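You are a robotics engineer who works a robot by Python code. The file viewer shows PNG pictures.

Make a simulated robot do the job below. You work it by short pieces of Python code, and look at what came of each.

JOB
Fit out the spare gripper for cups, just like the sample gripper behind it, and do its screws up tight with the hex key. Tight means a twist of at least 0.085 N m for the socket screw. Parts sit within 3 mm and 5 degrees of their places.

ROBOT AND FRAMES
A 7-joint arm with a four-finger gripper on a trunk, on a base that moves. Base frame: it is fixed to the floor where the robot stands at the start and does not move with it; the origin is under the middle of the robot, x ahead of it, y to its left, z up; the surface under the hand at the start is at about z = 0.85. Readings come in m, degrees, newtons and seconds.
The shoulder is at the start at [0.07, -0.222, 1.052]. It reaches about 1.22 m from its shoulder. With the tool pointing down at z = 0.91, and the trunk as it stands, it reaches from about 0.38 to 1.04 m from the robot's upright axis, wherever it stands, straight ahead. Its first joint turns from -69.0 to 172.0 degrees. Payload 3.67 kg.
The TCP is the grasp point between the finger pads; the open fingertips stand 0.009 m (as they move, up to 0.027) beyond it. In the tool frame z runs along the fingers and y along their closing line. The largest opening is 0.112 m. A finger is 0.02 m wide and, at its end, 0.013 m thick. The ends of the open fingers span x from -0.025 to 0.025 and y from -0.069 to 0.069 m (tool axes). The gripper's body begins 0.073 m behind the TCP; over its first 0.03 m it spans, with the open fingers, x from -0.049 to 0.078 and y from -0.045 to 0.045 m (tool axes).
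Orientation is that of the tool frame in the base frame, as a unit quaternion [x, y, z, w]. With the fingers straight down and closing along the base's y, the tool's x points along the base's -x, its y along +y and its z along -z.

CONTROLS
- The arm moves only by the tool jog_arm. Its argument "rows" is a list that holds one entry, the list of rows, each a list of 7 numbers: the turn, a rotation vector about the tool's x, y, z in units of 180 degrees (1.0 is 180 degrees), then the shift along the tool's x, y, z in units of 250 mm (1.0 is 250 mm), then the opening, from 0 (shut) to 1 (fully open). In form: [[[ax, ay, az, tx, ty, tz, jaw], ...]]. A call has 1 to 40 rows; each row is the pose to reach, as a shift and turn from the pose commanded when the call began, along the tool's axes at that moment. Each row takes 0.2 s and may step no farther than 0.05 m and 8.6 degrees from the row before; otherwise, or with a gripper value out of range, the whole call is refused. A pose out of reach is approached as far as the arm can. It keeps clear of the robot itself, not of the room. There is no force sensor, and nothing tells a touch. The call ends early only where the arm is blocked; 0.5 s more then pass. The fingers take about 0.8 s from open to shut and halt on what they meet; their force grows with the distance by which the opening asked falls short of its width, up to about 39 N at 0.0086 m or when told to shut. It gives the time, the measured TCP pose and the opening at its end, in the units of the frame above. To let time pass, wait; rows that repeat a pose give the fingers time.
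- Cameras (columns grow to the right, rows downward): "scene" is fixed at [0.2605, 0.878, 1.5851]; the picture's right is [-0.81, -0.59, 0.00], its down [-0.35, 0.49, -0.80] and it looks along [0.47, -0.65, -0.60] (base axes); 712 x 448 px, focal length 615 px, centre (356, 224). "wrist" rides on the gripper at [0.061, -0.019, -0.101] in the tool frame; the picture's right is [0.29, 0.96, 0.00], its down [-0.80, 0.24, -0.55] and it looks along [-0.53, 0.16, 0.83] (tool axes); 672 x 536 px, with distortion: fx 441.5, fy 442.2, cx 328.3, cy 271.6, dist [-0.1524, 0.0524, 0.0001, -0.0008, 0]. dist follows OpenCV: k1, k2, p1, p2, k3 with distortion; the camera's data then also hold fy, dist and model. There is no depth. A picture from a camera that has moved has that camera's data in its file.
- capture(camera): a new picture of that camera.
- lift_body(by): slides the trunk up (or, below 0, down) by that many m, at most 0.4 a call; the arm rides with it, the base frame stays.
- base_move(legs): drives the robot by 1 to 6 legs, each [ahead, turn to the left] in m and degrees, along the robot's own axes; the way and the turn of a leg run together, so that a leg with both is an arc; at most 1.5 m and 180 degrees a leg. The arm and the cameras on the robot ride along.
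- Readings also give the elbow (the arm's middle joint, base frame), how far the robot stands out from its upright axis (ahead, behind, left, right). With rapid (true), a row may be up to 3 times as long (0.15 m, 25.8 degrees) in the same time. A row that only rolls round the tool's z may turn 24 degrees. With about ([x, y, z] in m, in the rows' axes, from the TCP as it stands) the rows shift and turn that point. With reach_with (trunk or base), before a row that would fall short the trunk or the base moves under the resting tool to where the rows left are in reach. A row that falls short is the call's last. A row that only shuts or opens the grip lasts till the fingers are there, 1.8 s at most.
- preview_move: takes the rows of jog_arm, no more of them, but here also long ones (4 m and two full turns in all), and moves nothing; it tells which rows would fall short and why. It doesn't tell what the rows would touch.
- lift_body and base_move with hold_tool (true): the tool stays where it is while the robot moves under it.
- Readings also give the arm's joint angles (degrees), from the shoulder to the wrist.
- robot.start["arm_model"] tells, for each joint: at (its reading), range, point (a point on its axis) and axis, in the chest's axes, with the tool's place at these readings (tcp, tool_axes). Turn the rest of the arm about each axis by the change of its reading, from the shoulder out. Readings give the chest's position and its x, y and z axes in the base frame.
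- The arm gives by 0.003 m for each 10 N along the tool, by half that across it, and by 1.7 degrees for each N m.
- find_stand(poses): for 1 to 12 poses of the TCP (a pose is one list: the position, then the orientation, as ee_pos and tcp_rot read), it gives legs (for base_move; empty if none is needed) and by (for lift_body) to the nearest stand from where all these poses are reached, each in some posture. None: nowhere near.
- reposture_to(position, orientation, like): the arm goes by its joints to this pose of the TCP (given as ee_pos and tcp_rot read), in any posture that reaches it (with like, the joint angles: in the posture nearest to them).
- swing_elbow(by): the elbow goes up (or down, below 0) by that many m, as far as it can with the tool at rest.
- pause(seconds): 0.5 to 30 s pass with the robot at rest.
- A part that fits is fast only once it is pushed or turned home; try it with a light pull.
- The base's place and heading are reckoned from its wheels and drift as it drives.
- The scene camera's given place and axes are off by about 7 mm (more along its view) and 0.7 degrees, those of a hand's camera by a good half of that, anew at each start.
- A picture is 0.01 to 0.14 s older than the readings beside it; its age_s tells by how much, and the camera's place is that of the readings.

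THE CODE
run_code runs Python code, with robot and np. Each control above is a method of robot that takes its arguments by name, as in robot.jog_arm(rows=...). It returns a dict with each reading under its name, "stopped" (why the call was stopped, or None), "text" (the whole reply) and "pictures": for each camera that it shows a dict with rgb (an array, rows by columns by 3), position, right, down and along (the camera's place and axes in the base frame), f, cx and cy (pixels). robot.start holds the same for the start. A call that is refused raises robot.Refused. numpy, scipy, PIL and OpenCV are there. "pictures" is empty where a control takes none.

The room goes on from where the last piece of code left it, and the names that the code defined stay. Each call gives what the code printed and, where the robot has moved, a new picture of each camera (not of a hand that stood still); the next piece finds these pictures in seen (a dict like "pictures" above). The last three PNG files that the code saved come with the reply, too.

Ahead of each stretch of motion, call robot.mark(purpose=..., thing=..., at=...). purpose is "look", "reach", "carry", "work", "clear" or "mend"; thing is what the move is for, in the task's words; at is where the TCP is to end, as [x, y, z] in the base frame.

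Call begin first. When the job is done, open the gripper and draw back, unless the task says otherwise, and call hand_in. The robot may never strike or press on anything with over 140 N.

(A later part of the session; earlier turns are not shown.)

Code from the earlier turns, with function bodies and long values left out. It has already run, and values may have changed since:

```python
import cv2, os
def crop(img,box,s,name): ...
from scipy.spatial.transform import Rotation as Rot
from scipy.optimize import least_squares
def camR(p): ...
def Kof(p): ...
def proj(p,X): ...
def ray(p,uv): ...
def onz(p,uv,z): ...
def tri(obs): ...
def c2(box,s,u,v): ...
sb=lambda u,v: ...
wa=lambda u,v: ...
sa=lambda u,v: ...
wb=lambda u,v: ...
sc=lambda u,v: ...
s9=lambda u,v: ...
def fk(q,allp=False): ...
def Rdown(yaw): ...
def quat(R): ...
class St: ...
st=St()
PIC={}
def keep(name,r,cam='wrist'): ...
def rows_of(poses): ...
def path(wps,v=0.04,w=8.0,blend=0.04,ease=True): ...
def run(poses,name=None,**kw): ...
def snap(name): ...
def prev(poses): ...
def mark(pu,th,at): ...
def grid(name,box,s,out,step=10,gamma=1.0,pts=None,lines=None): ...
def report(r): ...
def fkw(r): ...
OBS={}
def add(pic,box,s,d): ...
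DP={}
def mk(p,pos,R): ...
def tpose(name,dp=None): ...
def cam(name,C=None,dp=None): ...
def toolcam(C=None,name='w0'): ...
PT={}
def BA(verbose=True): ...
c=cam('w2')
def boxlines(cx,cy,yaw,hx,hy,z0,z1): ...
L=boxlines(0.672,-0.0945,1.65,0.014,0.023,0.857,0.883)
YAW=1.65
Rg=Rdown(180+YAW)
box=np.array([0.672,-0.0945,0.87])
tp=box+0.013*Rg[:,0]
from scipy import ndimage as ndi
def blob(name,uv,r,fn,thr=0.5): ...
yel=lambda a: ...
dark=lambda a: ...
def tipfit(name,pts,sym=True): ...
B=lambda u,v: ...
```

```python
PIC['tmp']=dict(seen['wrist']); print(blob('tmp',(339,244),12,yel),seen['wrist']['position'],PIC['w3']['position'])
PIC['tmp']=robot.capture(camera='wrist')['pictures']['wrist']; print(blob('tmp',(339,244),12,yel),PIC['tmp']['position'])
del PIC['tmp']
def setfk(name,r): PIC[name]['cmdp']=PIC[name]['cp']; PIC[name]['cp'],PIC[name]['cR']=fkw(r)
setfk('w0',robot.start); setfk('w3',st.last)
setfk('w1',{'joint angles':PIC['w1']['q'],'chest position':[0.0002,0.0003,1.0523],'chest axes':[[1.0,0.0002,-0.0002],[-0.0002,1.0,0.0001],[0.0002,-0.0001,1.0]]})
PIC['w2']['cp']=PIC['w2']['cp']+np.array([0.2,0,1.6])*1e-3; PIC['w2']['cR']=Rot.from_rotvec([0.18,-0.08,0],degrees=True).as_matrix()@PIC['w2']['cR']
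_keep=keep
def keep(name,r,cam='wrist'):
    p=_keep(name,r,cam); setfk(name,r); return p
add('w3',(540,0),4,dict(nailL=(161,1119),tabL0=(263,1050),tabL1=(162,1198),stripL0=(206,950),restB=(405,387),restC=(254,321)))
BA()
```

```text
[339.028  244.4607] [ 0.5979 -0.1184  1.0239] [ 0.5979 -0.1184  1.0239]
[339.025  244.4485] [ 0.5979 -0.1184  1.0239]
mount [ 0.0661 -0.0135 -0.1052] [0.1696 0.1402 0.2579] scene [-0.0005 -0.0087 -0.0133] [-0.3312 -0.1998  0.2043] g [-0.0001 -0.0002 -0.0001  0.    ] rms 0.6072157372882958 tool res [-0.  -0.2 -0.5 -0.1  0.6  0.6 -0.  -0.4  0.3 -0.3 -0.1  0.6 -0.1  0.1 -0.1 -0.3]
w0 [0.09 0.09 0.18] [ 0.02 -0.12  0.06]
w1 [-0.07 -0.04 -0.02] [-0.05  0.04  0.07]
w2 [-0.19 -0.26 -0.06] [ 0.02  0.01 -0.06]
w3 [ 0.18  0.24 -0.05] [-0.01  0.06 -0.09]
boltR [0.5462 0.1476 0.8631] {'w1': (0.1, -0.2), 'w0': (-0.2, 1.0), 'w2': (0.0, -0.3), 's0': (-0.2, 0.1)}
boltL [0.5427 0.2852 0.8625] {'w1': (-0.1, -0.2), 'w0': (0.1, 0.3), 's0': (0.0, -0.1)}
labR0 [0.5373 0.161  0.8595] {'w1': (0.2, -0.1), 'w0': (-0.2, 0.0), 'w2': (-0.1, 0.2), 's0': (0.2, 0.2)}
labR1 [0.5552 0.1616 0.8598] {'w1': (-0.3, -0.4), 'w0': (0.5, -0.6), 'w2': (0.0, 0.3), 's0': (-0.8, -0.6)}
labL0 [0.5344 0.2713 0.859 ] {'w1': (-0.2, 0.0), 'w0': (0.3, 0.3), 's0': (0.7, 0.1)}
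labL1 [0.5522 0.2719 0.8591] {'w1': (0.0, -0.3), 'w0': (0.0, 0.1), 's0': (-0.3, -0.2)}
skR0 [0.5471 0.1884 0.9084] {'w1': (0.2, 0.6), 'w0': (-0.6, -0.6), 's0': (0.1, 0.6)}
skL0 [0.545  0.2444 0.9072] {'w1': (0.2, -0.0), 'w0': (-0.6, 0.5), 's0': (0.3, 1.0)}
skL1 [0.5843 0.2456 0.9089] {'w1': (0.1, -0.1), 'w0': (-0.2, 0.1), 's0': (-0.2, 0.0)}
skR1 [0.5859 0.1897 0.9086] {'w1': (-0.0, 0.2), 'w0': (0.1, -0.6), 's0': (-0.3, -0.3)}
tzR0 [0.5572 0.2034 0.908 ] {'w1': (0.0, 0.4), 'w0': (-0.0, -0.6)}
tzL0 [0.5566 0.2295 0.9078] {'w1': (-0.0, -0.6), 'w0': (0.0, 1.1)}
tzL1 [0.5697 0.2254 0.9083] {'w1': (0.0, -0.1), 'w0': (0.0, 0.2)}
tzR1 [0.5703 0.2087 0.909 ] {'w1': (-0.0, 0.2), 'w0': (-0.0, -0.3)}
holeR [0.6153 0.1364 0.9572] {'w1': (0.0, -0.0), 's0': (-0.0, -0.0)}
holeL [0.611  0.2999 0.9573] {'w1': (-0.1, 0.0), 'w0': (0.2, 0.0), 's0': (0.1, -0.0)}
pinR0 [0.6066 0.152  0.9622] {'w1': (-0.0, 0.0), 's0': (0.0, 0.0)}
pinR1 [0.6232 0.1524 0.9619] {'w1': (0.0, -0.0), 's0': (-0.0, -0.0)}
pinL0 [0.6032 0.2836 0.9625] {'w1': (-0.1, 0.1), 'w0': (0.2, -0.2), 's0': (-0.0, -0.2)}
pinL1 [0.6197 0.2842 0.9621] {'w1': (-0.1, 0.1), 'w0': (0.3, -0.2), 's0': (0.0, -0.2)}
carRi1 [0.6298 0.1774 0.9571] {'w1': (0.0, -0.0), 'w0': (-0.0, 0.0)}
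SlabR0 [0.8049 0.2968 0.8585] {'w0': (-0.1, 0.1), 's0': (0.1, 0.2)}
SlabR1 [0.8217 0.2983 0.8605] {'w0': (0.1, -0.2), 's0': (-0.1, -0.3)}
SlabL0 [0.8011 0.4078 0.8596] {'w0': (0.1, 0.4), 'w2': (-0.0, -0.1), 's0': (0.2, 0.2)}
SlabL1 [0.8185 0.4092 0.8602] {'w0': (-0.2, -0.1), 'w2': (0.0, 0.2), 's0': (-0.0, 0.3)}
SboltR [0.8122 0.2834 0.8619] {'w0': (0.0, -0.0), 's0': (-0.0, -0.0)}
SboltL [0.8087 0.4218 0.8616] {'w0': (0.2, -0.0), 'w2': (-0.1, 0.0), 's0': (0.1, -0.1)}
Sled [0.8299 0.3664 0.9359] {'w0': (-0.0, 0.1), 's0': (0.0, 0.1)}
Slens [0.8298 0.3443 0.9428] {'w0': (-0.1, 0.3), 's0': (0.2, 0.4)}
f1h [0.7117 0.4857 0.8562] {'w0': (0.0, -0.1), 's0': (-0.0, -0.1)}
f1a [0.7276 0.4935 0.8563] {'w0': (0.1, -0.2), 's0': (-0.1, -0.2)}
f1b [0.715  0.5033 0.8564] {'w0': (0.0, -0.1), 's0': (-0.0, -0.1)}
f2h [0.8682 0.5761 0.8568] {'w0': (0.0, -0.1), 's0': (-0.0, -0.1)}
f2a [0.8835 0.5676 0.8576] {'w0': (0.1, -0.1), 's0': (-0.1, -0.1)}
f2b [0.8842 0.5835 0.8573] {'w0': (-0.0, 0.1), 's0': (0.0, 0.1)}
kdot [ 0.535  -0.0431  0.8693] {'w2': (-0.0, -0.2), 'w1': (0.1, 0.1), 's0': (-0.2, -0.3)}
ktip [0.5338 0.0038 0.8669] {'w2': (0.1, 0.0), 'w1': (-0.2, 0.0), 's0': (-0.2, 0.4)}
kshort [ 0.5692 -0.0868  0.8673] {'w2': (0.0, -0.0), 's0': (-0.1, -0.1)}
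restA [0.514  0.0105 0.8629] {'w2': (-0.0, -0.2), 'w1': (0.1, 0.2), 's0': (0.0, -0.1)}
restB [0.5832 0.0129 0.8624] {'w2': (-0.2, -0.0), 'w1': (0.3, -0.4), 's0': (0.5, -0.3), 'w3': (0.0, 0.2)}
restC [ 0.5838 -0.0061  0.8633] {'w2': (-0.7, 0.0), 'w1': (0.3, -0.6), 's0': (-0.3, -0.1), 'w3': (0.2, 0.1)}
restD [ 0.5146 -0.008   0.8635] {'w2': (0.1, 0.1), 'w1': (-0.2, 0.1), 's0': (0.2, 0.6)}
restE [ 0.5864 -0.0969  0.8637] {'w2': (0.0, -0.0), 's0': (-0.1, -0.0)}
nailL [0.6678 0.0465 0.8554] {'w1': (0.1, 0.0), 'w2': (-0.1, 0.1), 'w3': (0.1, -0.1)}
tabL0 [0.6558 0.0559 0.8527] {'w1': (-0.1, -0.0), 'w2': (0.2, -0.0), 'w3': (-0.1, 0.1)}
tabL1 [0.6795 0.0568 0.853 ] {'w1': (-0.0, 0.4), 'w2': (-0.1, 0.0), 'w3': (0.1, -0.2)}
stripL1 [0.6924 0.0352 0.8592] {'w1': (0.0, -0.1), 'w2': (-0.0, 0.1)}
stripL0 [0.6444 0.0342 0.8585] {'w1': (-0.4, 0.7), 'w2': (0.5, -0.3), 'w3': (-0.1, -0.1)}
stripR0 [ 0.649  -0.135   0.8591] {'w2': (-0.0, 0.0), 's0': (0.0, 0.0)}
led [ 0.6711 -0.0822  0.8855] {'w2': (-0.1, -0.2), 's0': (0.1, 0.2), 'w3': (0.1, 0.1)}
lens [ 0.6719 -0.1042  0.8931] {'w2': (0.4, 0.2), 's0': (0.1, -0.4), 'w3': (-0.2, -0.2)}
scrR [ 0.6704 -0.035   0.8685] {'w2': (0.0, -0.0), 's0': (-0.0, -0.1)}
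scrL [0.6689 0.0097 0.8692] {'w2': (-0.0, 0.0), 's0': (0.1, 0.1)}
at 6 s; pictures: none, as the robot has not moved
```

```python
box=np.array([0.6715,-0.0952,0.872])
L=boxlines(box[0],box[1],1.65,0.014,0.023,0.859,0.8852)
grid('w3',(225,150,395,290),6,'a.png',20,0.7,lines=[proj(cam('w3'),l) for l in L])
tp=box+0.013*Rg[:,0]
r=run(path([((tp[0],tp[1]+0.0005,0.892),Rg,0.50)],v=0.02),'4')
led=blob('w4',proj(cam('w4'),PT['led'])[0],14,yel); print(led,proj(cam('w4'),PT['led']))
X=onz(cam('w4'),led,PT['led'][2]); t,R=tpose('w4'); print('box in tool',R.T@(box+X-PT['led']-t))
```

```text
t 7.0 stop None cmd [ 0.6585 -0.0951  0.892 ] ee-cmd [-0.2 -1.   0.2] fk-cmd [-1.  -1.1  0.5] rot [0.11 0.12 0.07] fkrot [0.1  0.03 0.06] gap 0.0561 q [100.6, 41.8, 83.8, 114.4, 97.6, 87.5, -109.7] chest [-0.0004, -0.0008, 1.0577] [280.0, -60.0]
[337.9494 296.7926] [[338.5918 298.6986]]
box in tool [-0.0134  0.0001  0.0205]
at 7 s; pictures: scene, wrist, a.png
```

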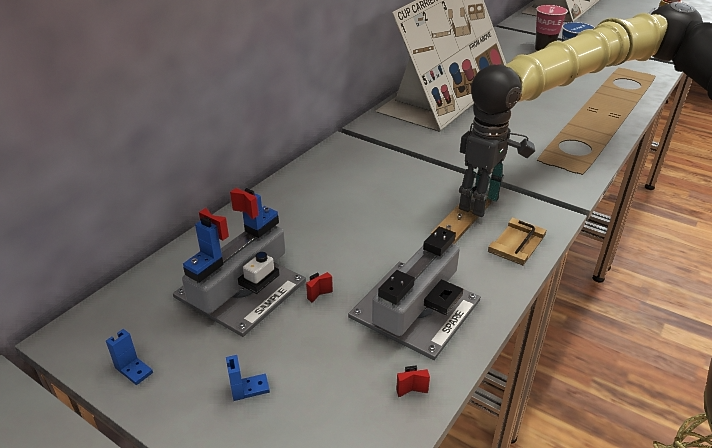

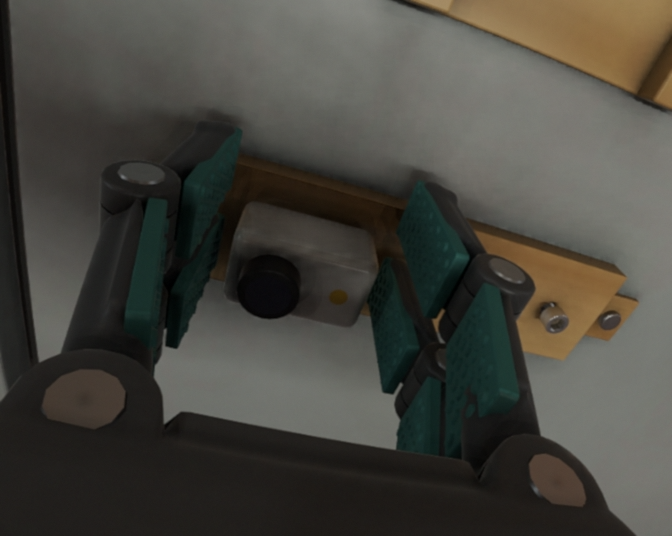

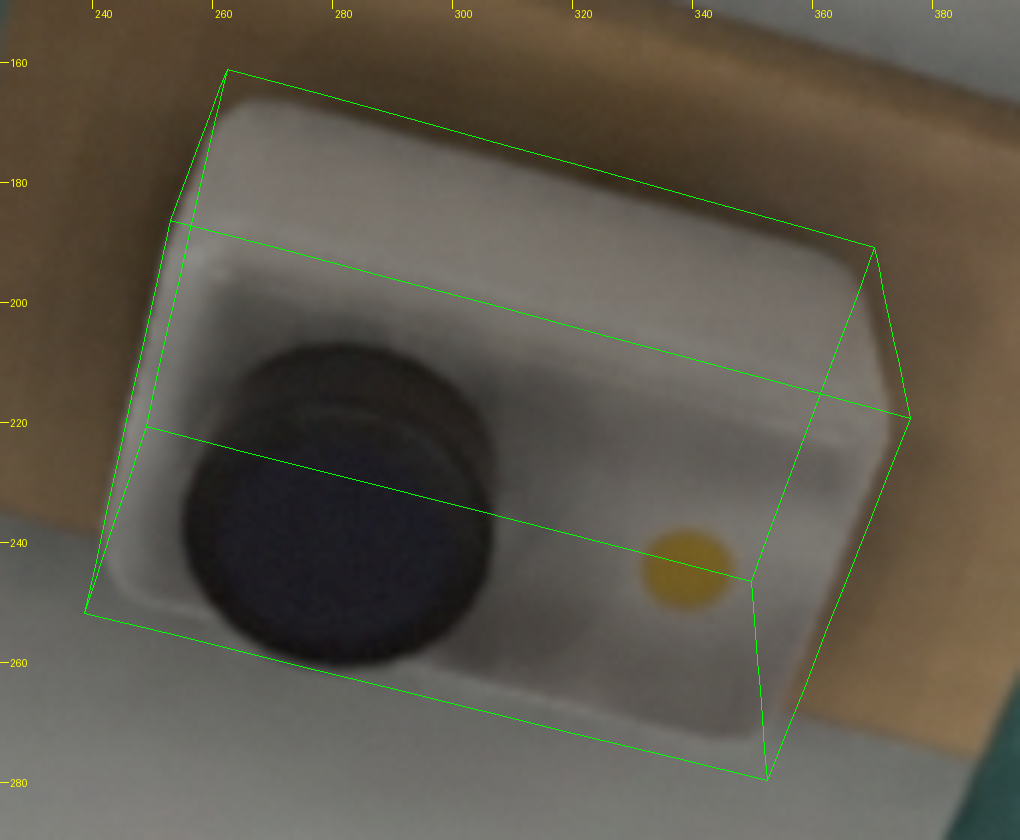

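```python
OBS['led']['w4']=led
grid('w4',(500,230,660,380),7,'a.png',20,0.7)
r=run([(st.p,st.R,0.32)],'5')
print(blob('w5',led,14,yel))
```

```text
t 7.5 stop None cmd [ 0.6585 -0.0951  0.892 ] ee-cmd [-0.2 -1.3  0.4] fk-cmd [-1.1 -1.   0.6] rot [0.11 0.   0.07] fkrot [0.1  0.02 0.16] gap 0.0458 q [100.6, 41.8, 83.8, 114.4, 97.6, 87.5, -109.8] chest [-0.0005, -0.0007, 1.0577] [280.0, -60.0]
[337.7829 296.1882]
at 8 s; pictures: scene, wrist, a.png
```

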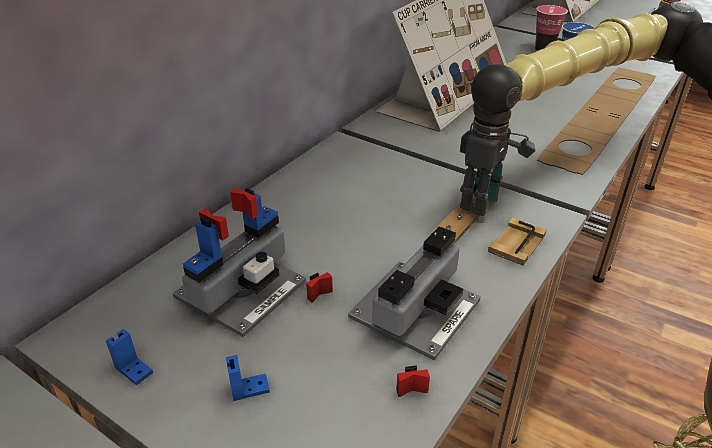

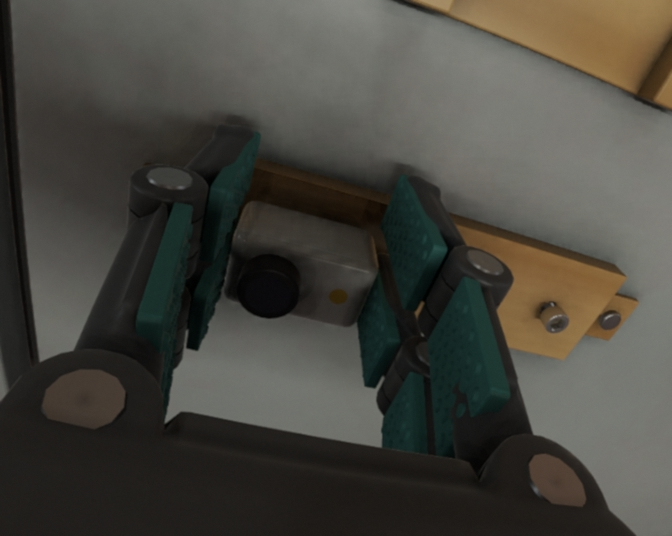

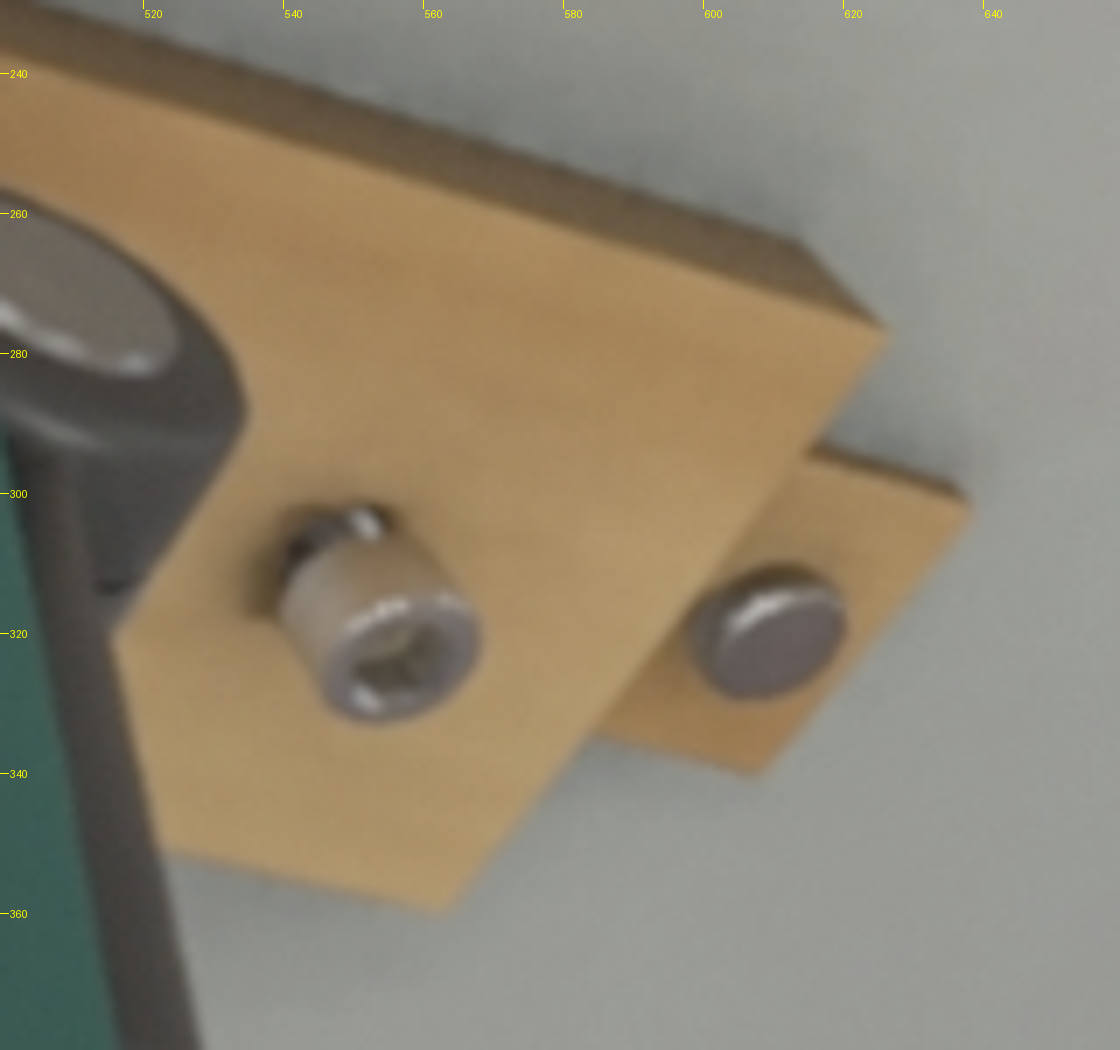

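```python
add('w4',(500,230),7,dict(nailL=(777,641),tabL0=(974,505),tabL1=(760,779),stripL0=(892,331),stripL1=(447,913),scrL=(398,662)))
sock=np.array([0.5634,0.2168,0.9083]); tp=sock+0.0135*Rg[:,0]
mark('carry','camera',(tp[0],tp[1],0.942))
p=st.p
r=run(path([(p+[0,0,0.015],Rg,0.32)],v=0.015,ease=False)+[] ,None) if False else None
ps=[(p+[0,0,0.005],Rg,.32),(p+[0,0,0.016],Rg,.32)]
sv=(st.p,st.R,st.j); st.p=ps[-1][0]
ps+=path([(p+[0,0,0.06],Rg,.32),((0.575,0.08,1.02),Rg,.32),((tp[0],tp[1]-0.04,1.015),Rg,.32),((tp[0],tp[1],0.996),Rg,.32)])
st.p=sv[0]
r=run(ps,'6')
print(blob('w6',led,14,yel))
grid('w6',(200,90,450,340),4.5,'a.png',20,0.6)
```

```text
t 10.6 stop None cmd [0.5499 0.2164 0.996 ] ee-cmd [ 1.4 -0.5 -1. ] fk-cmd [ 2.6 -1.  -0.3] rot [0.23 0.12 0.07] fkrot [ 0.19  0.06 -0.02] gap 0.0458 q [108.7, 8.9, 89.8, 104.6, 108.6, 87.8, -86.3] chest [0.001, -0.0007, 1.056] [290.0, -90.0]
[337.7783 296.2096]
at 11 s; pictures: scene, wrist, a.png
```

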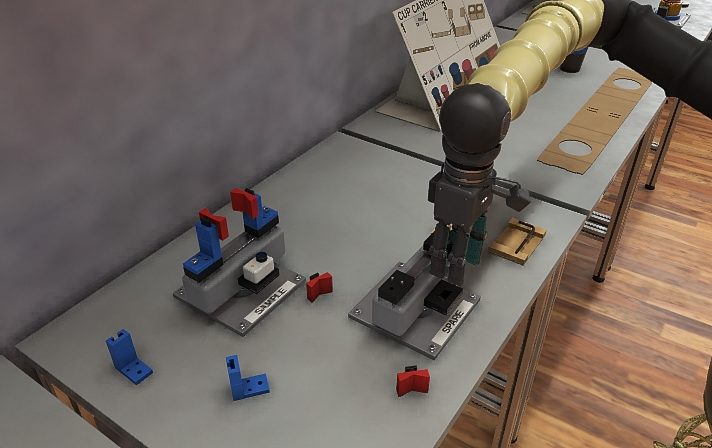

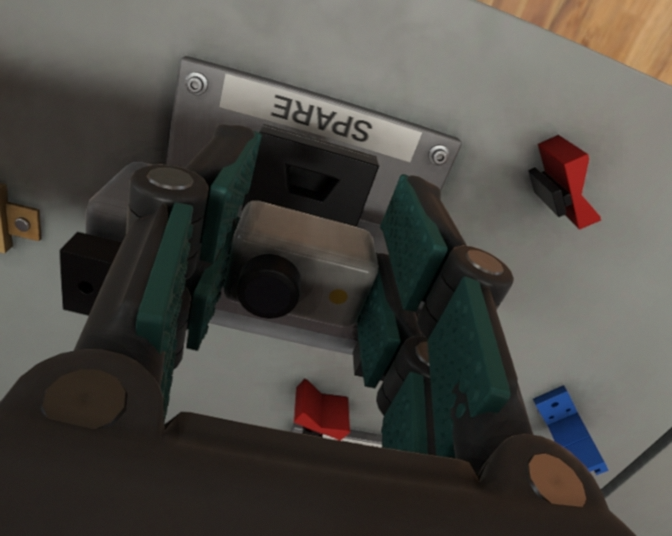

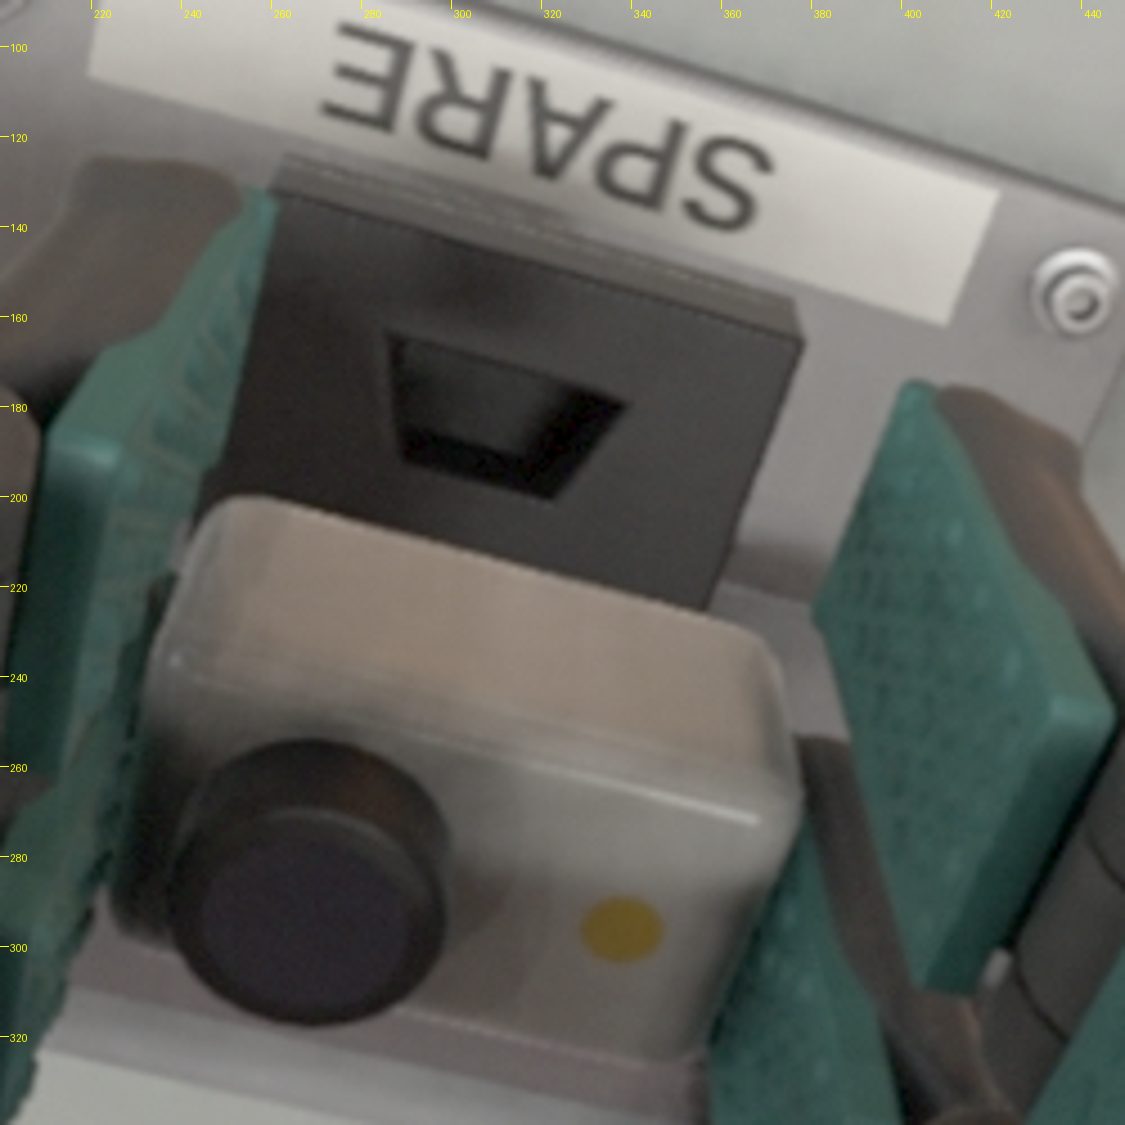

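```python
def gray(name,ch=None):
    im=PIC[name]['rgb'].astype(float)
    return im.mean(-1) if ch is None else ch(im)
def edges(G,P,N,rng=2.5,pol=0):
    ts=np.arange(-rng-1,rng+1.01,0.25); T=np.c_[-N[:,1],N[:,0]]
    prof=0
    for k in(-1,0,1):
        Q=P[:,None,:]+ts[None,:,None]*N[:,None,:]+k*T[:,None,:]
        prof=prof+ndi.map_coordinates(G,[Q[...,1],Q[...,0]],order=3,mode='nearest')/3
    g=ndi.gaussian_filter1d(prof,2.0,axis=1,order=1,mode='nearest')*4
    g=np.abs(g) if pol==0 else g*pol
    i=np.argmax(g[:,4:-4],1)+4; r=np.arange(len(P)); a,b,c=g[r,i-1],g[r,i],g[r,i+1]
    den=a-2*b+c; d=np.where(np.abs(den)>1e-9,.5*(a-c)/np.where(np.abs(den)>1e-9,den,1),0).clip(-1,1)
    ok=(i>4)&(i<len(ts)-5)
    return P+N*(ts[i]+d*.25)[:,None],np.where(ok,b,0)
def und(p,U):
    U=np.array(U,float).reshape(-1,1,2)
    if 'dist' in p: return cv2.undistortPointsIter(U,Kof(p),np.array(p['dist'],float),None,None,(3,100,1e-10))[:,0]
    return (U[:,0]-[p['cx'],p['cy']])/p['f']
def dist_(p,n):
    q=dict(p);q.update(position=np.zeros(3),right=[1,0,0],down=[0,1,0],along=[0,0,1]); n=np.atleast_2d(n); return proj(q,np.c_[n,np.ones(len(n))])
def linefit(name,a,b,rng=2.5,span=(.12,.88),ch=None,pol=0):
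    p=PIC[name];G=gray(name,ch); na,nb=und(p,[a,b]); n=max(6,int(np.linalg.norm(np.subtract(a,b))/1.5))
    P=dist_(p,na+np.linspace(*span,n)[:,None]*(nb-na)); d=np.subtract(b,a)/np.linalg.norm(np.subtract(a,b)); N=np.tile([-d[1],d[0]],(n,1))
    E,w=edges(G,P,N,rng,pol); U=und(p,E); ok=w>0.3*np.median(w)+1e-9
    for it in range(5):
        m=U[ok].mean(0); nn=np.linalg.svd(U[ok]-m)[2][1]; e=(U-m)@nn*p['f']; ok=(w>0.3*np.median(w)+1e-9)&(np.abs(e)<max(.3,2.5*np.median(np.abs(e[ok]))))
    return np.r_[nn,-nn@m]
def poly(name,uv,rng=2.5,spans=None,ch=None):
    n=len(uv); uv=np.array(uv,float)
    for it in range(2):
        Ls=[linefit(name,uv[i],uv[(i+1)%n],rng if it==0 else 1.5,spans[i] if spans else (.12,.88),ch) for i in range(n)]
        X=np.array([np.cross(Ls[i-1],Ls[i]) for i in range(n)]); uv=dist_(PIC[name],X[:,:2]/X[:,2:])
    return uv
LAB=['labR0','labL0','labL1','labR1']; TZ=['tzR0','tzL0','tzL1','tzR1']; SK=['skR0','skL0','skL1','skR1']
def refine(pic,keys,init=None,**kw):
    uv=init if init is not None else [OBS[k][pic] if pic in OBS.get(k,{}) else proj(cam(pic),PT[k])[0] for k in keys]
    o=poly(pic,uv,**kw); print(pic,keys[0],(o-np.array(uv)).round(1).tolist())
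    for k,u in zip(keys,o): OBS.setdefault(k,{})[pic]=u
    return o
for pic in('w0','w1','s0'):
    refine(pic,LAB,rng=1.5); refine(pic,SK,rng=1.5)
for pic in('w0','w1'): refine(pic,TZ,rng=1.5)
A=lambda u,v:c2((200,90),4.5,u,v)
o1=refine('w6',LAB,init=[(226.5,73),A(1000,193),A(948,326),A(88,77)],spans=[(.1,.9),(.1,.9),(.03,.97),(.1,.9)])
o2=refine('w6',TZ,init=[A(386,331),A(630,402),A(556,502),A(402,460)])
add('w6',(200,90),4.5,dict(skL0=(805,343),boltL=(1079,304)))
OBS['holeR']['w6']=blob('w6',(85,287),12,dark)
OBS['holeR']['w1']=blob('w1',OBS['holeR']['w1'],8,dark);OBS['holeL']['w1']=blob('w1',OBS['holeL']['w1'],8,dark)
print(OBS['holeR'])
grid('w6',(180,50,470,230),4,'a.png',20,0.6,pts=np.r_[o1,o2])
grid('w6',(520,380,620,480),8,'b.png',20,0.7)
grid('w6',(510,120,620,240),8,'c.png',20,0.7)
BA(False)
for k in LAB+SK+TZ+['holeR','holeL','led']: print(k,PT[k],{p:tuple((proj(cam(p),PT[k])[0]-uv).round(1).tolist()) for p,uv in OBS[k].items()})
```

```text
w0 labR0 [[-0.3, -0.4], [-0.0, -1.4], [-0.5, 0.4], [0.1, -0.4]]
w0 skR0 [[-0.8, -0.3], [0.1, 1.6], [0.3, 1.2], [-0.7, 0.5]]
w1 labR0 [[0.5, -1.4], [0.1, -0.4], [-0.4, 0.3], [-0.2, -0.7]]
w1 skR0 [[-0.2, -1.1], [0.8, -0.0], [-0.3, 0.6], [-0.8, 1.0]]
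s0 labR0 [[0.6, 0.4], [0.8, 0.4], [0.2, 0.1], [0.1, 0.1]]
s0 skR0 [[0.6, 0.7], [0.4, 0.4], [-0.4, -0.1], [-0.6, -0.4]]
w0 tzR0 [[-0.2, -0.5], [0.6, 1.4], [-0.8, 0.4], [-0.6, -0.7]]
w1 tzR0 [[-0.6, -0.4], [0.2, -0.0], [-0.1, 0.3], [-0.2, 0.0]]
w6 labR0 [[-0.8, -3.8], [-0.3, 0.3], [-0.6, -0.1], [-0.4, -0.2]]
w6 tzR0 [[-0.3, -1.0], [0.7, -0.6], [-0.5, 0.1], [-1.1, 0.4]]
{'w1': array([232.2847, 239.6113]), 's0': array([444.    , 232.1538]), 'w6': array([ 85.1713, 286.5754])}
mount [ 0.0661 -0.0136 -0.1052] [0.1431 0.1311 0.2585] scene [ 0.0027 -0.0073 -0.0152] [-0.4453 -0.1365  0.0552] g [-0.0001 -0.0002 -0.0001  0.    ] rms 0.6758773332416629 tool res [-0.  -0.1 -0.5 -0.   0.6  0.6 -0.  -0.4  0.3 -0.3 -0.   0.5 -0.1  0.  -0.1 -0.4]
w0 [0.15 0.06 0.21] [ 0.02 -0.1   0.03]
w1 [ 0.14 -0.19 -0.11] [-0.07  0.05 -0.04]
w2 [-0.41 -0.5  -0.07] [ 0.02  0.   -0.03]
w3 [-0.01  0.11  0.  ] [-0.01  0.07 -0.08]
w4 [0.41 0.25 0.13] [ 0.02 -0.04 -0.03]
w6 [-0.3   0.28 -0.11] [-0.    0.01  0.13]
labR0 [0.5365 0.1609 0.8592] {'w1': (0.1, -0.1), 'w0': (0.1, -0.4), 'w2': (0.2, -0.8), 's0': (0.3, 0.1), 'w6': (-0.2, 2.3)}
labL0 [0.5346 0.2711 0.8584] {'w1': (-0.3, 0.0), 'w0': (0.2, 1.6), 's0': (0.2, 0.0), 'w6': (0.1, -0.4)}
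labL1 [0.5527 0.2715 0.8588] {'w1': (0.1, -0.6), 'w0': (0.1, -0.1), 's0': (-0.4, -0.3), 'w6': (-0.1, 0.3)}
labR1 [0.555  0.1614 0.8599] {'w1': (-0.0, -0.1), 'w0': (0.2, -0.3), 'w2': (-0.1, 0.4), 's0': (-0.6, -0.7), 'w6': (0.1, -0.3)}
skR0 [0.5468 0.1878 0.9077] {'w1': (0.1, 0.6), 'w0': (-0.2, -0.9), 's0': (0.1, 0.1)}
skL0 [0.5456 0.2444 0.9075] {'w1': (-0.4, 0.5), 'w0': (-0.9, -0.5), 's0': (-0.0, 0.4), 'w6': (0.5, -0.0)}
skL1 [0.5856 0.2457 0.9083] {'w1': (0.2, 0.1), 'w0': (-0.6, -0.3), 's0': (-0.3, 0.2)}
skR1 [0.5871 0.1891 0.9082] {'w1': (-0.1, 0.1), 'w0': (0.2, -0.2), 's0': (0.0, -0.2)}
tzR0 [0.5576 0.203  0.9067] {'w1': (0.2, 0.3), 'w0': (0.2, -0.2), 'w6': (-0.2, -0.1)}
tzL0 [0.5575 0.2298 0.9061] {'w1': (-0.1, -0.3), 'w0': (-0.0, 0.1), 'w6': (0.1, 0.1)}
tzL1 [0.5698 0.2251 0.9093] {'w1': (0.2, -0.2), 'w0': (0.1, 0.2), 'w6': (-0.2, 0.1)}
tzR1 [0.5702 0.2082 0.9095] {'w1': (-0.0, -0.0), 'w0': (-0.1, 0.4), 'w6': (0.0, -0.1)}
holeR [0.6155 0.136  0.9568] {'w1': (-0.0, 0.1), 's0': (0.1, -0.1), 'w6': (0.0, -0.1)}
holeL [0.6116 0.2999 0.9567] {'w1': (-0.1, -0.0), 'w0': (0.1, 0.1), 's0': (0.2, 0.1)}
led [ 0.6709 -0.0823  0.8856] {'w2': (-0.2, -0.1), 's0': (0.0, 0.2), 'w3': (-0.0, 0.1), 'w4': (0.1, -0.0)}
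at 11 s; pictures: a.png, b.png, c.png
```

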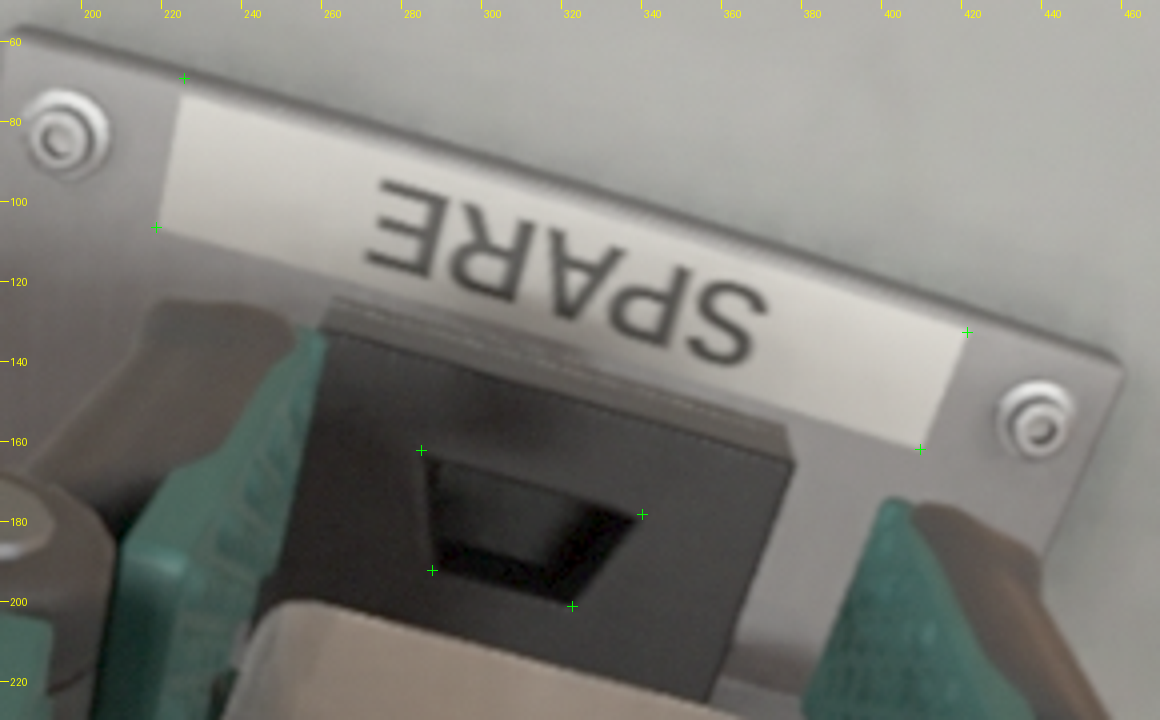

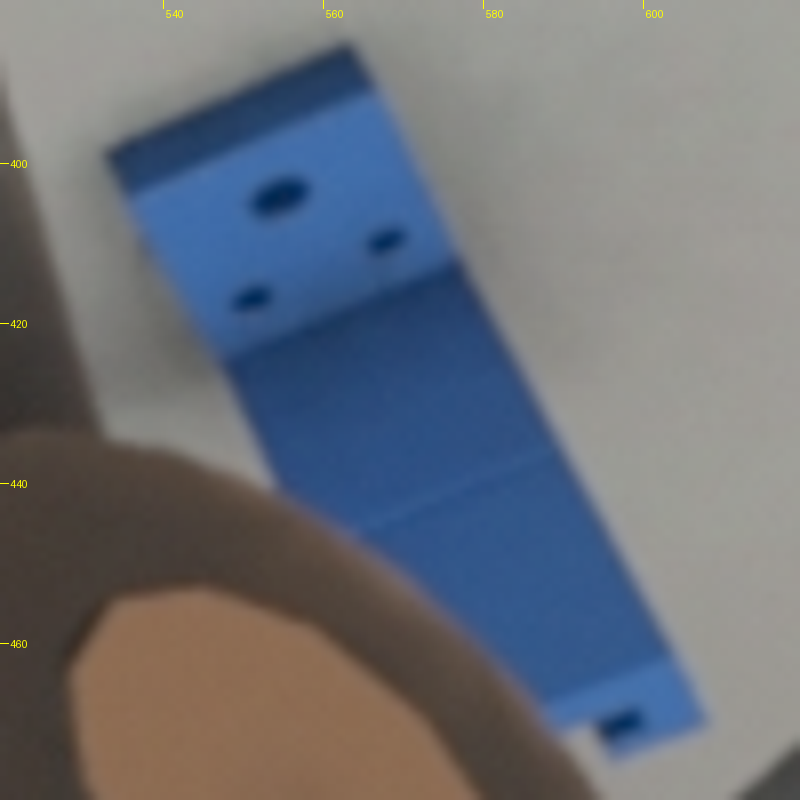

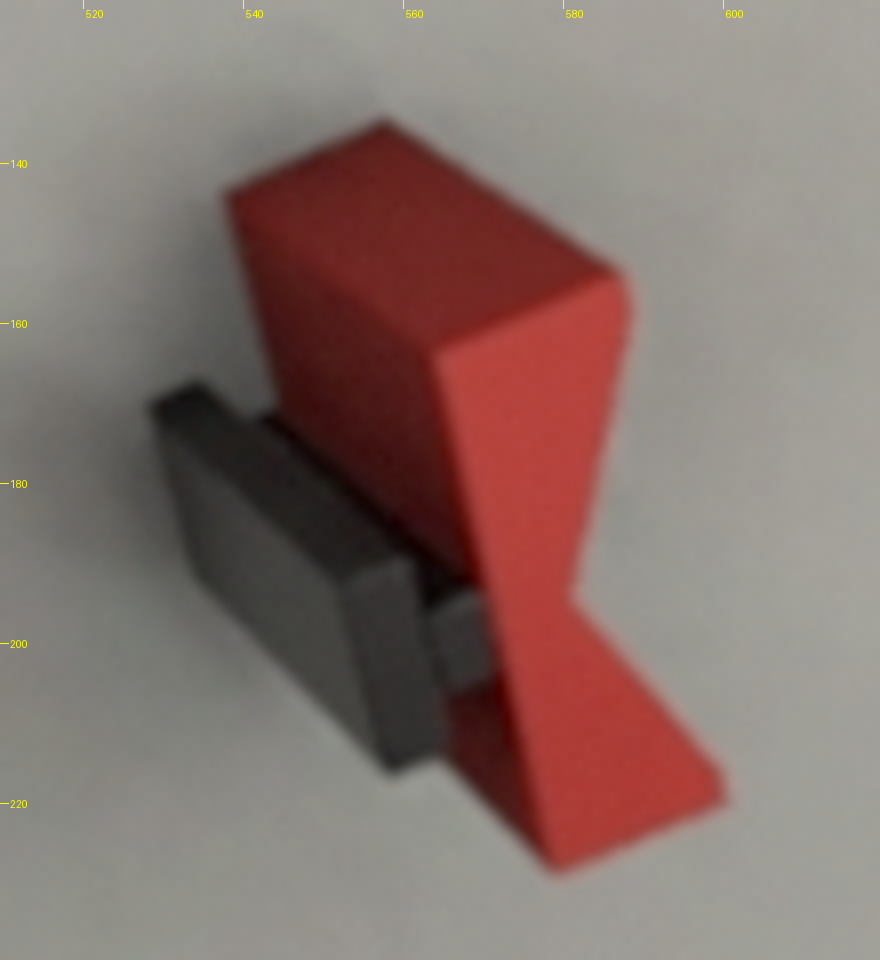

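```python
for k in('labR0','labL0'): OBS.pop(k); PT.pop(k)
add('w6',(520,380),8,dict(f1h=(280,196),f1a=(252,298),f1b=(387,241)))
add('w6',(180,50),4,dict(boltR=(59,141),boltL=(1041,430)))
def track(new,ref,X,half=9,rng=12,n=(0,0,1),cn=None,cr=None):
    cn=cn or cam(new);cr=cr or cam(ref); u=proj(cn,X)[0]; H,W=cn['rgb'].shape[:2]
    if not(half+2<u[0]<W-half-2 and half+2<u[1]<H-half-2): return None,0
    g=np.mgrid[-half:half+1,-half:half+1]; U=np.c_[g[1].ravel(),g[0].ravel()]+u
    d=np.c_[und(cn,U),np.ones(len(U))]@camR(cn).T; n=np.array(n,float); P=cn['position']+d*((X-cn['position'])@n/(d@n))[:,None]
    V=proj(cr,P); T=ndi.map_coordinates(cr['rgb'].mean(-1),[V[:,1],V[:,0]],order=3,mode='nearest').reshape(2*half+1,-1).astype(np.float32)
    G=cn['rgb'].mean(-1); off=np.zeros(2)
    for rg in(rng,2,2):
        g=np.mgrid[-half-rg:half+rg+1,-half-rg:half+rg+1]; I=ndi.map_coordinates(G,[g[0]+u[1]+off[1],g[1]+u[0]+off[0]],order=3,mode='nearest').astype(np.float32)
        M=cv2.matchTemplate(I,T,cv2.TM_CCOEFF_NORMED); y,x=np.unravel_index(np.argmax(M[1:-1,1:-1]),M[1:-1,1:-1].shape);y+=1;x+=1
        sub=lambda a,b,c:float(np.clip(.5*(a-c)/(a-2*b+c-1e-12),-1,1))
        off=off+[x-rg+sub(*M[y,x-1:x+2]),y-rg+sub(*M[y-1:y+2,x])]
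    return u+off,float(M[y,x])
# letters on the label as landmarks
for k,uv in dict(tE=(400,232),tR=(485,258),tA=(572,280),tP=(650,300),tS=(730,322)).items():
    uv=np.array(c2((180,50),4,*uv)); X=onz(cam('w6'),uv,0.859); OBS[k]={'w6':uv}
    for pic in('w1','w0'):
        o,sc_=track(pic,'w6',X,half=7,rng=3); OBS[k][pic]=o; print(k,pic,sc_,(o-proj(cam(pic),X)[0]).round(2))
BA(False)
print([PT[k] for k in('tE','tA','tS')])
def pnp(name,obs,sp=.0008,sr=.0015,show=True):
    X=np.array([x for x,_ in obs]);U=np.array([u for _,u in obs])
    f=lambda d:np.r_[d/np.array([sp]*3+[sr]*3),((proj(cam(name,None,d),X)-U)/.3).ravel()]
    s=least_squares(f,np.zeros(6),x_scale=1e-3,loss='soft_l1',f_scale=2); DP[name]=s.x
    if show: print('pnp',name,(s.x[:3]*1e3).round(2),np.degrees(s.x[3:]).round(2),'res',(s.fun[6:]*.3).round(1))
    return tpose(name)
def locate(name,ref,keys,minsc=.85,store=True,**kw):
    obs=[]
    for k in keys:
        o,sc_=track(name,ref,PT[k],**kw)
        if sc_>minsc:
            obs.append((PT[k],o))
            if store and k in OBS: OBS[k][name]=o
        else: print('skip',k,round(sc_,2))
    return pnp(name,obs)
t4,R4=tpose('w4'); ledT=R4.T@(PT['led']-t4); ledT=onz(toolcam(),[337.78,296.2],ledT[2]); print('led in tool',ledT)
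sock=np.mean([onz(cam('w6'),OBS[k]['w6'],0.908) for k in TZ],0); print('socket',sock,[onz(cam('w6'),OBS[k]['w6'],0.908) for k in TZ],[PT[k] for k in SK])
boxT=np.array([ledT[0],0,ledT[2]+0.0265]); tgt=sock-Rg@boxT; print('target tcp',tgt, 'now',tpose('w6')[0])
err=tpose('w6')[0]-st.p
r=run(path([(tgt+[0,0,0.013]-err*[.7,.7,0],Rg,.32)],v=0.02),'7')
t,R=locate('w7','w6',['tE','tR','tA','tP','tS','boltR','boltL','labL1','labR1']); print('box bottom - socket',(t+R@boxT-sock)*1e3)
```

```text
tE w1 0.9865483045578003 [-0.04  0.12]
tE w0 0.9334455728530884 [-0.14  0.13]
tR w1 0.9866526126861572 [0.08 0.01]
tR w0 0.9522289037704468 [-0.17  0.2 ]
tA w1 0.9874096512794495 [0.1  0.13]
tA w0 0.9556490778923035 [-0.17  0.27]
tP w1 0.9860318899154663 [0.04 0.26]
tP w0 0.9585492014884949 [-0.22  0.23]
tS w1 0.9811814427375793 [0.08 0.25]
tS w0 0.9341948628425598 [-0.2   0.21]
mount [ 0.0661 -0.0135 -0.1053] [0.1798 0.1593 0.293 ] scene [ 0.0027 -0.0079 -0.0155] [-0.4521 -0.12    0.0836] g [-0.0001 -0.0002 -0.0001  0.    ] rms 0.5469820751334822 tool res [-0.1 -0.1 -0.6  0.   0.6  0.6  0.  -0.4  0.2 -0.4 -0.   0.5 -0.  -0.  -0.  -0.4]
w0 [0.14 0.13 0.23] [ 0.01 -0.1   0.06]
w1 [ 0.1  -0.34 -0.08] [-0.03  0.04  0.04]
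w2 [-0.29 -0.4  -0.1 ] [ 0.02  0.01 -0.02]
w3 [-0.02  0.11  0.02] [-0.01  0.07 -0.08]
w4 [0.39 0.23 0.14] [ 0.02 -0.03 -0.03]
w6 [-0.35  0.27 -0.14] [-0.02  0.02 -0.01]
[array([0.5459, 0.1928, 0.8598]), array([0.545 , 0.2167, 0.8602]), array([0.5437, 0.239 , 0.8602])]
led in tool [-0.0132  0.0131  0.0071]
socket [0.5637 0.2164 0.908 ] [array([0.557, 0.203, 0.908]), array([0.5567, 0.2294, 0.908 ]), array([0.5702, 0.2252, 0.908 ]), array([0.5708, 0.2082, 0.908 ])] [array([0.5466, 0.1877, 0.9079]), array([0.5454, 0.2443, 0.9077]), array([0.5854, 0.2456, 0.9085]), array([0.5869, 0.189 , 0.9084])]
target tcp [0.5505 0.2161 0.9416] now [0.5522 0.2157 0.9955]
t 11.7 stop None cmd [0.5489 0.2166 0.9546] ee-cmd [ 0.5  0.2 -0.7] fk-cmd [ 1.2 -0.7 -0.3] rot [0.11 0.12 0.07] fkrot [0.06 0.13 0.13] gap 0.0458 q [106.7, 8.7, 87.4, 106.1, 106.0, 85.4, -85.4] chest [0.0011, -0.0006, 1.056] [290.0, -90.0]
skip labL1 0.85
pnp w7 [0.48 0.52 0.49] [ 0.03 -0.   -0.05] res [-0.2 -0.2  0.  -0.   0.   0.   0.1 -0.   0.   0.   0.   0.  -0.   0.3  0.1 -0. ]
box bottom - socket [ 0.0067  0.42   13.1286]
at 12 s; pictures: scene, wrist
```

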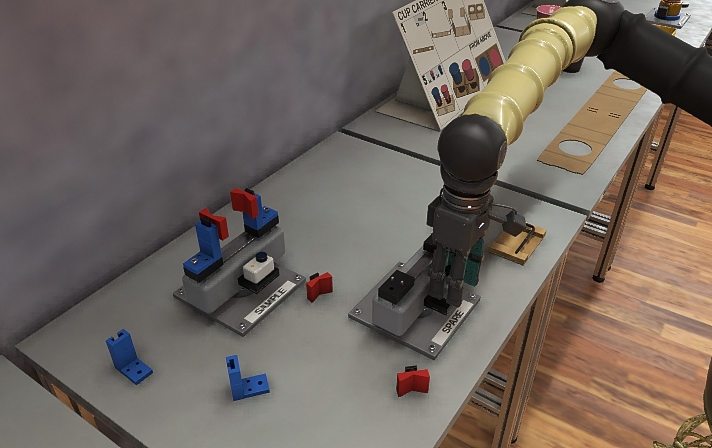

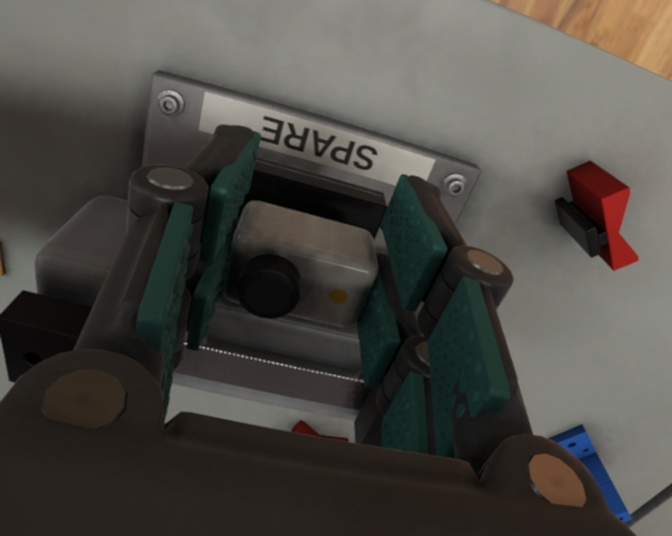

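```python
SPK=['tE','tR','tA','tP','tS','boltR','boltL']
r=run(path([(st.p+[0,-0.0004,-0.004],Rg,.32),(st.p+[0,-0.0004,-0.0135],Rg,.32)],v=0.004,blend=0),'8')
t,R=locate('w8','w7',SPK); print('box bottom - socket',(t+R@boxT-sock)*1e3, blob('w8',led,14,yel))
```

```text
t 12.7 stop None cmd [0.5489 0.2162 0.9411] ee-cmd [ 0.8  1.3 -0.4] fk-cmd [ 0.4  0.7 -0.2] rot [0.11 0.   0.07] fkrot [0.09 0.03 0.12] gap 0.0458 q [105.8, 8.6, 87.1, 106.4, 104.9, 85.1, -85.0] chest [0.0006, -0.0003, 1.0535] [290.0, -90.0]
pnp w8 [ 0.94 -0.33  1.52] [ 0.01 -0.01 -0.03] res [-0.7 -0.2  0.1  0.   0.1  0.1  0.1  0.   0.   0.   0.  -0.  -0.   0.1]
box bottom - socket [-0.217   0.5896  0.8354] [337.7971 296.2053]
at 13 s; pictures: scene, wrist
```

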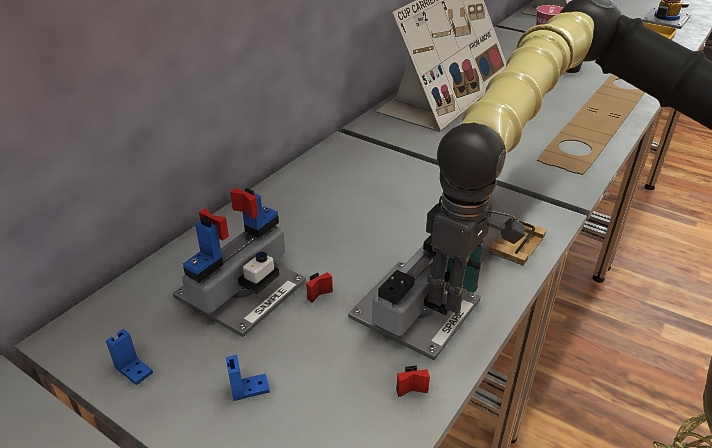

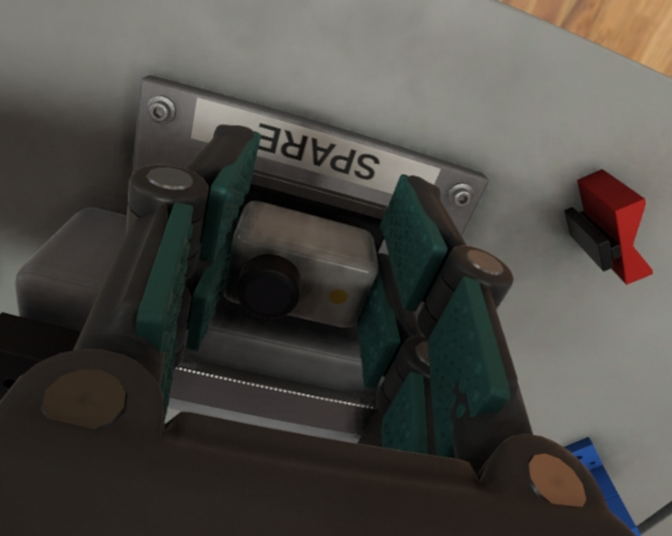

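```python
mark('work','camera',st.p+[0,0,-0.005])
r=run(path([(st.p+[0,0,-0.005],Rg,.32)],v=0.0025,ease=False),'9')
t,R=locate('w9','w8',SPK); print('box bottom - socket',(t+R@boxT-sock)*1e3, blob('w9',led,14,yel))
```

```text
t 13.3 stop None cmd [0.5489 0.2162 0.9361] ee-cmd [0.8 1.  4.7] fk-cmd [-0.2  0.   6. ] rot [ 0.12 -0.11  0.07] fkrot [ 0.13 -0.08  0.1 ] gap 0.0458 q [105.8, 8.6, 87.0, 106.4, 104.8, 85.0, -85.0] chest [-0.0006, -0.001, 1.0551] [290.0, -90.0]
pnp w9 [ 1.58 -0.04  0.4 ] [-0.   -0.02 -0.01] res [ 0.2  0.  -0.1  0.  -0.  -0.  -0.   0.  -0.   0.  -0.1 -0.  -0.   0. ]
box bottom - socket [-0.1113  0.2064  0.9071] [337.756  296.2595]
at 13 s; pictures: scene, wrist
```

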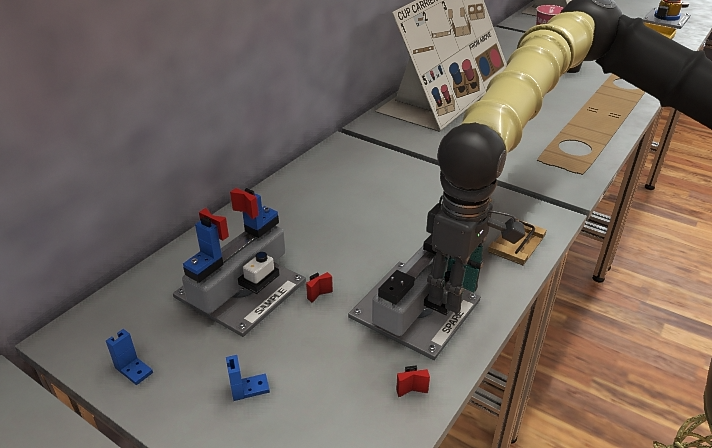

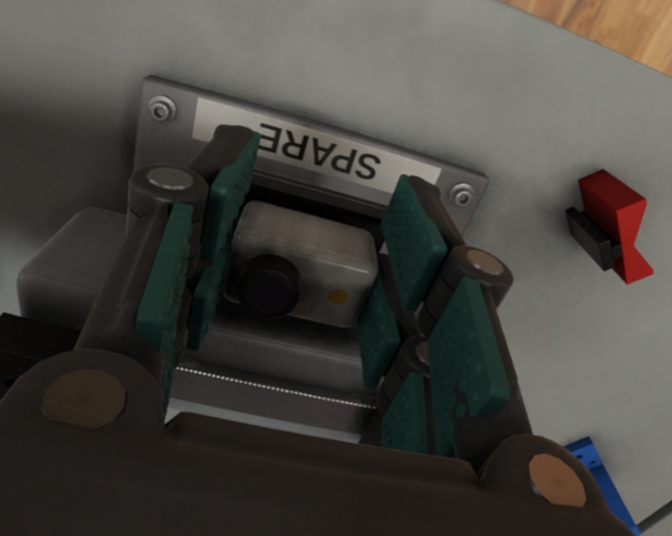

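```python
r=run(path([(np.r_[st.p[:2],0.9442],Rg,.32)],v=0.004,ease=False),'10')
t,R=locate('w10','w8',SPK); print('box bottom - socket',(t+R@boxT-sock)*1e3, blob('w10',led,14,yel))
```

```text
t 14.1 stop None cmd [0.5489 0.2162 0.9442] ee-cmd [ 0.8  1.  -3.4] fk-cmd [-0.2  0.7 -3.1] rot [0.11 0.   0.07] fkrot [-0.01  0.05  0.09] gap 0.0458 q [105.9, 8.6, 87.0, 106.4, 105.0, 85.1, -85.0] chest [-0.0, 0.0001, 1.0538] [290.0, -90.0]
pnp w10 [ 1.78 -0.51  1.29] [-0.01 -0.02 -0.01] res [ 0.3  0.1 -0.1  0.  -0.   0.  -0.   0.1 -0.1 -0.1 -0.1 -0.1  0.1  0. ]
box bottom - socket [-0.0201  0.2816  0.7794] [337.7694 296.2988]
at 14 s; pictures: scene, wrist
```

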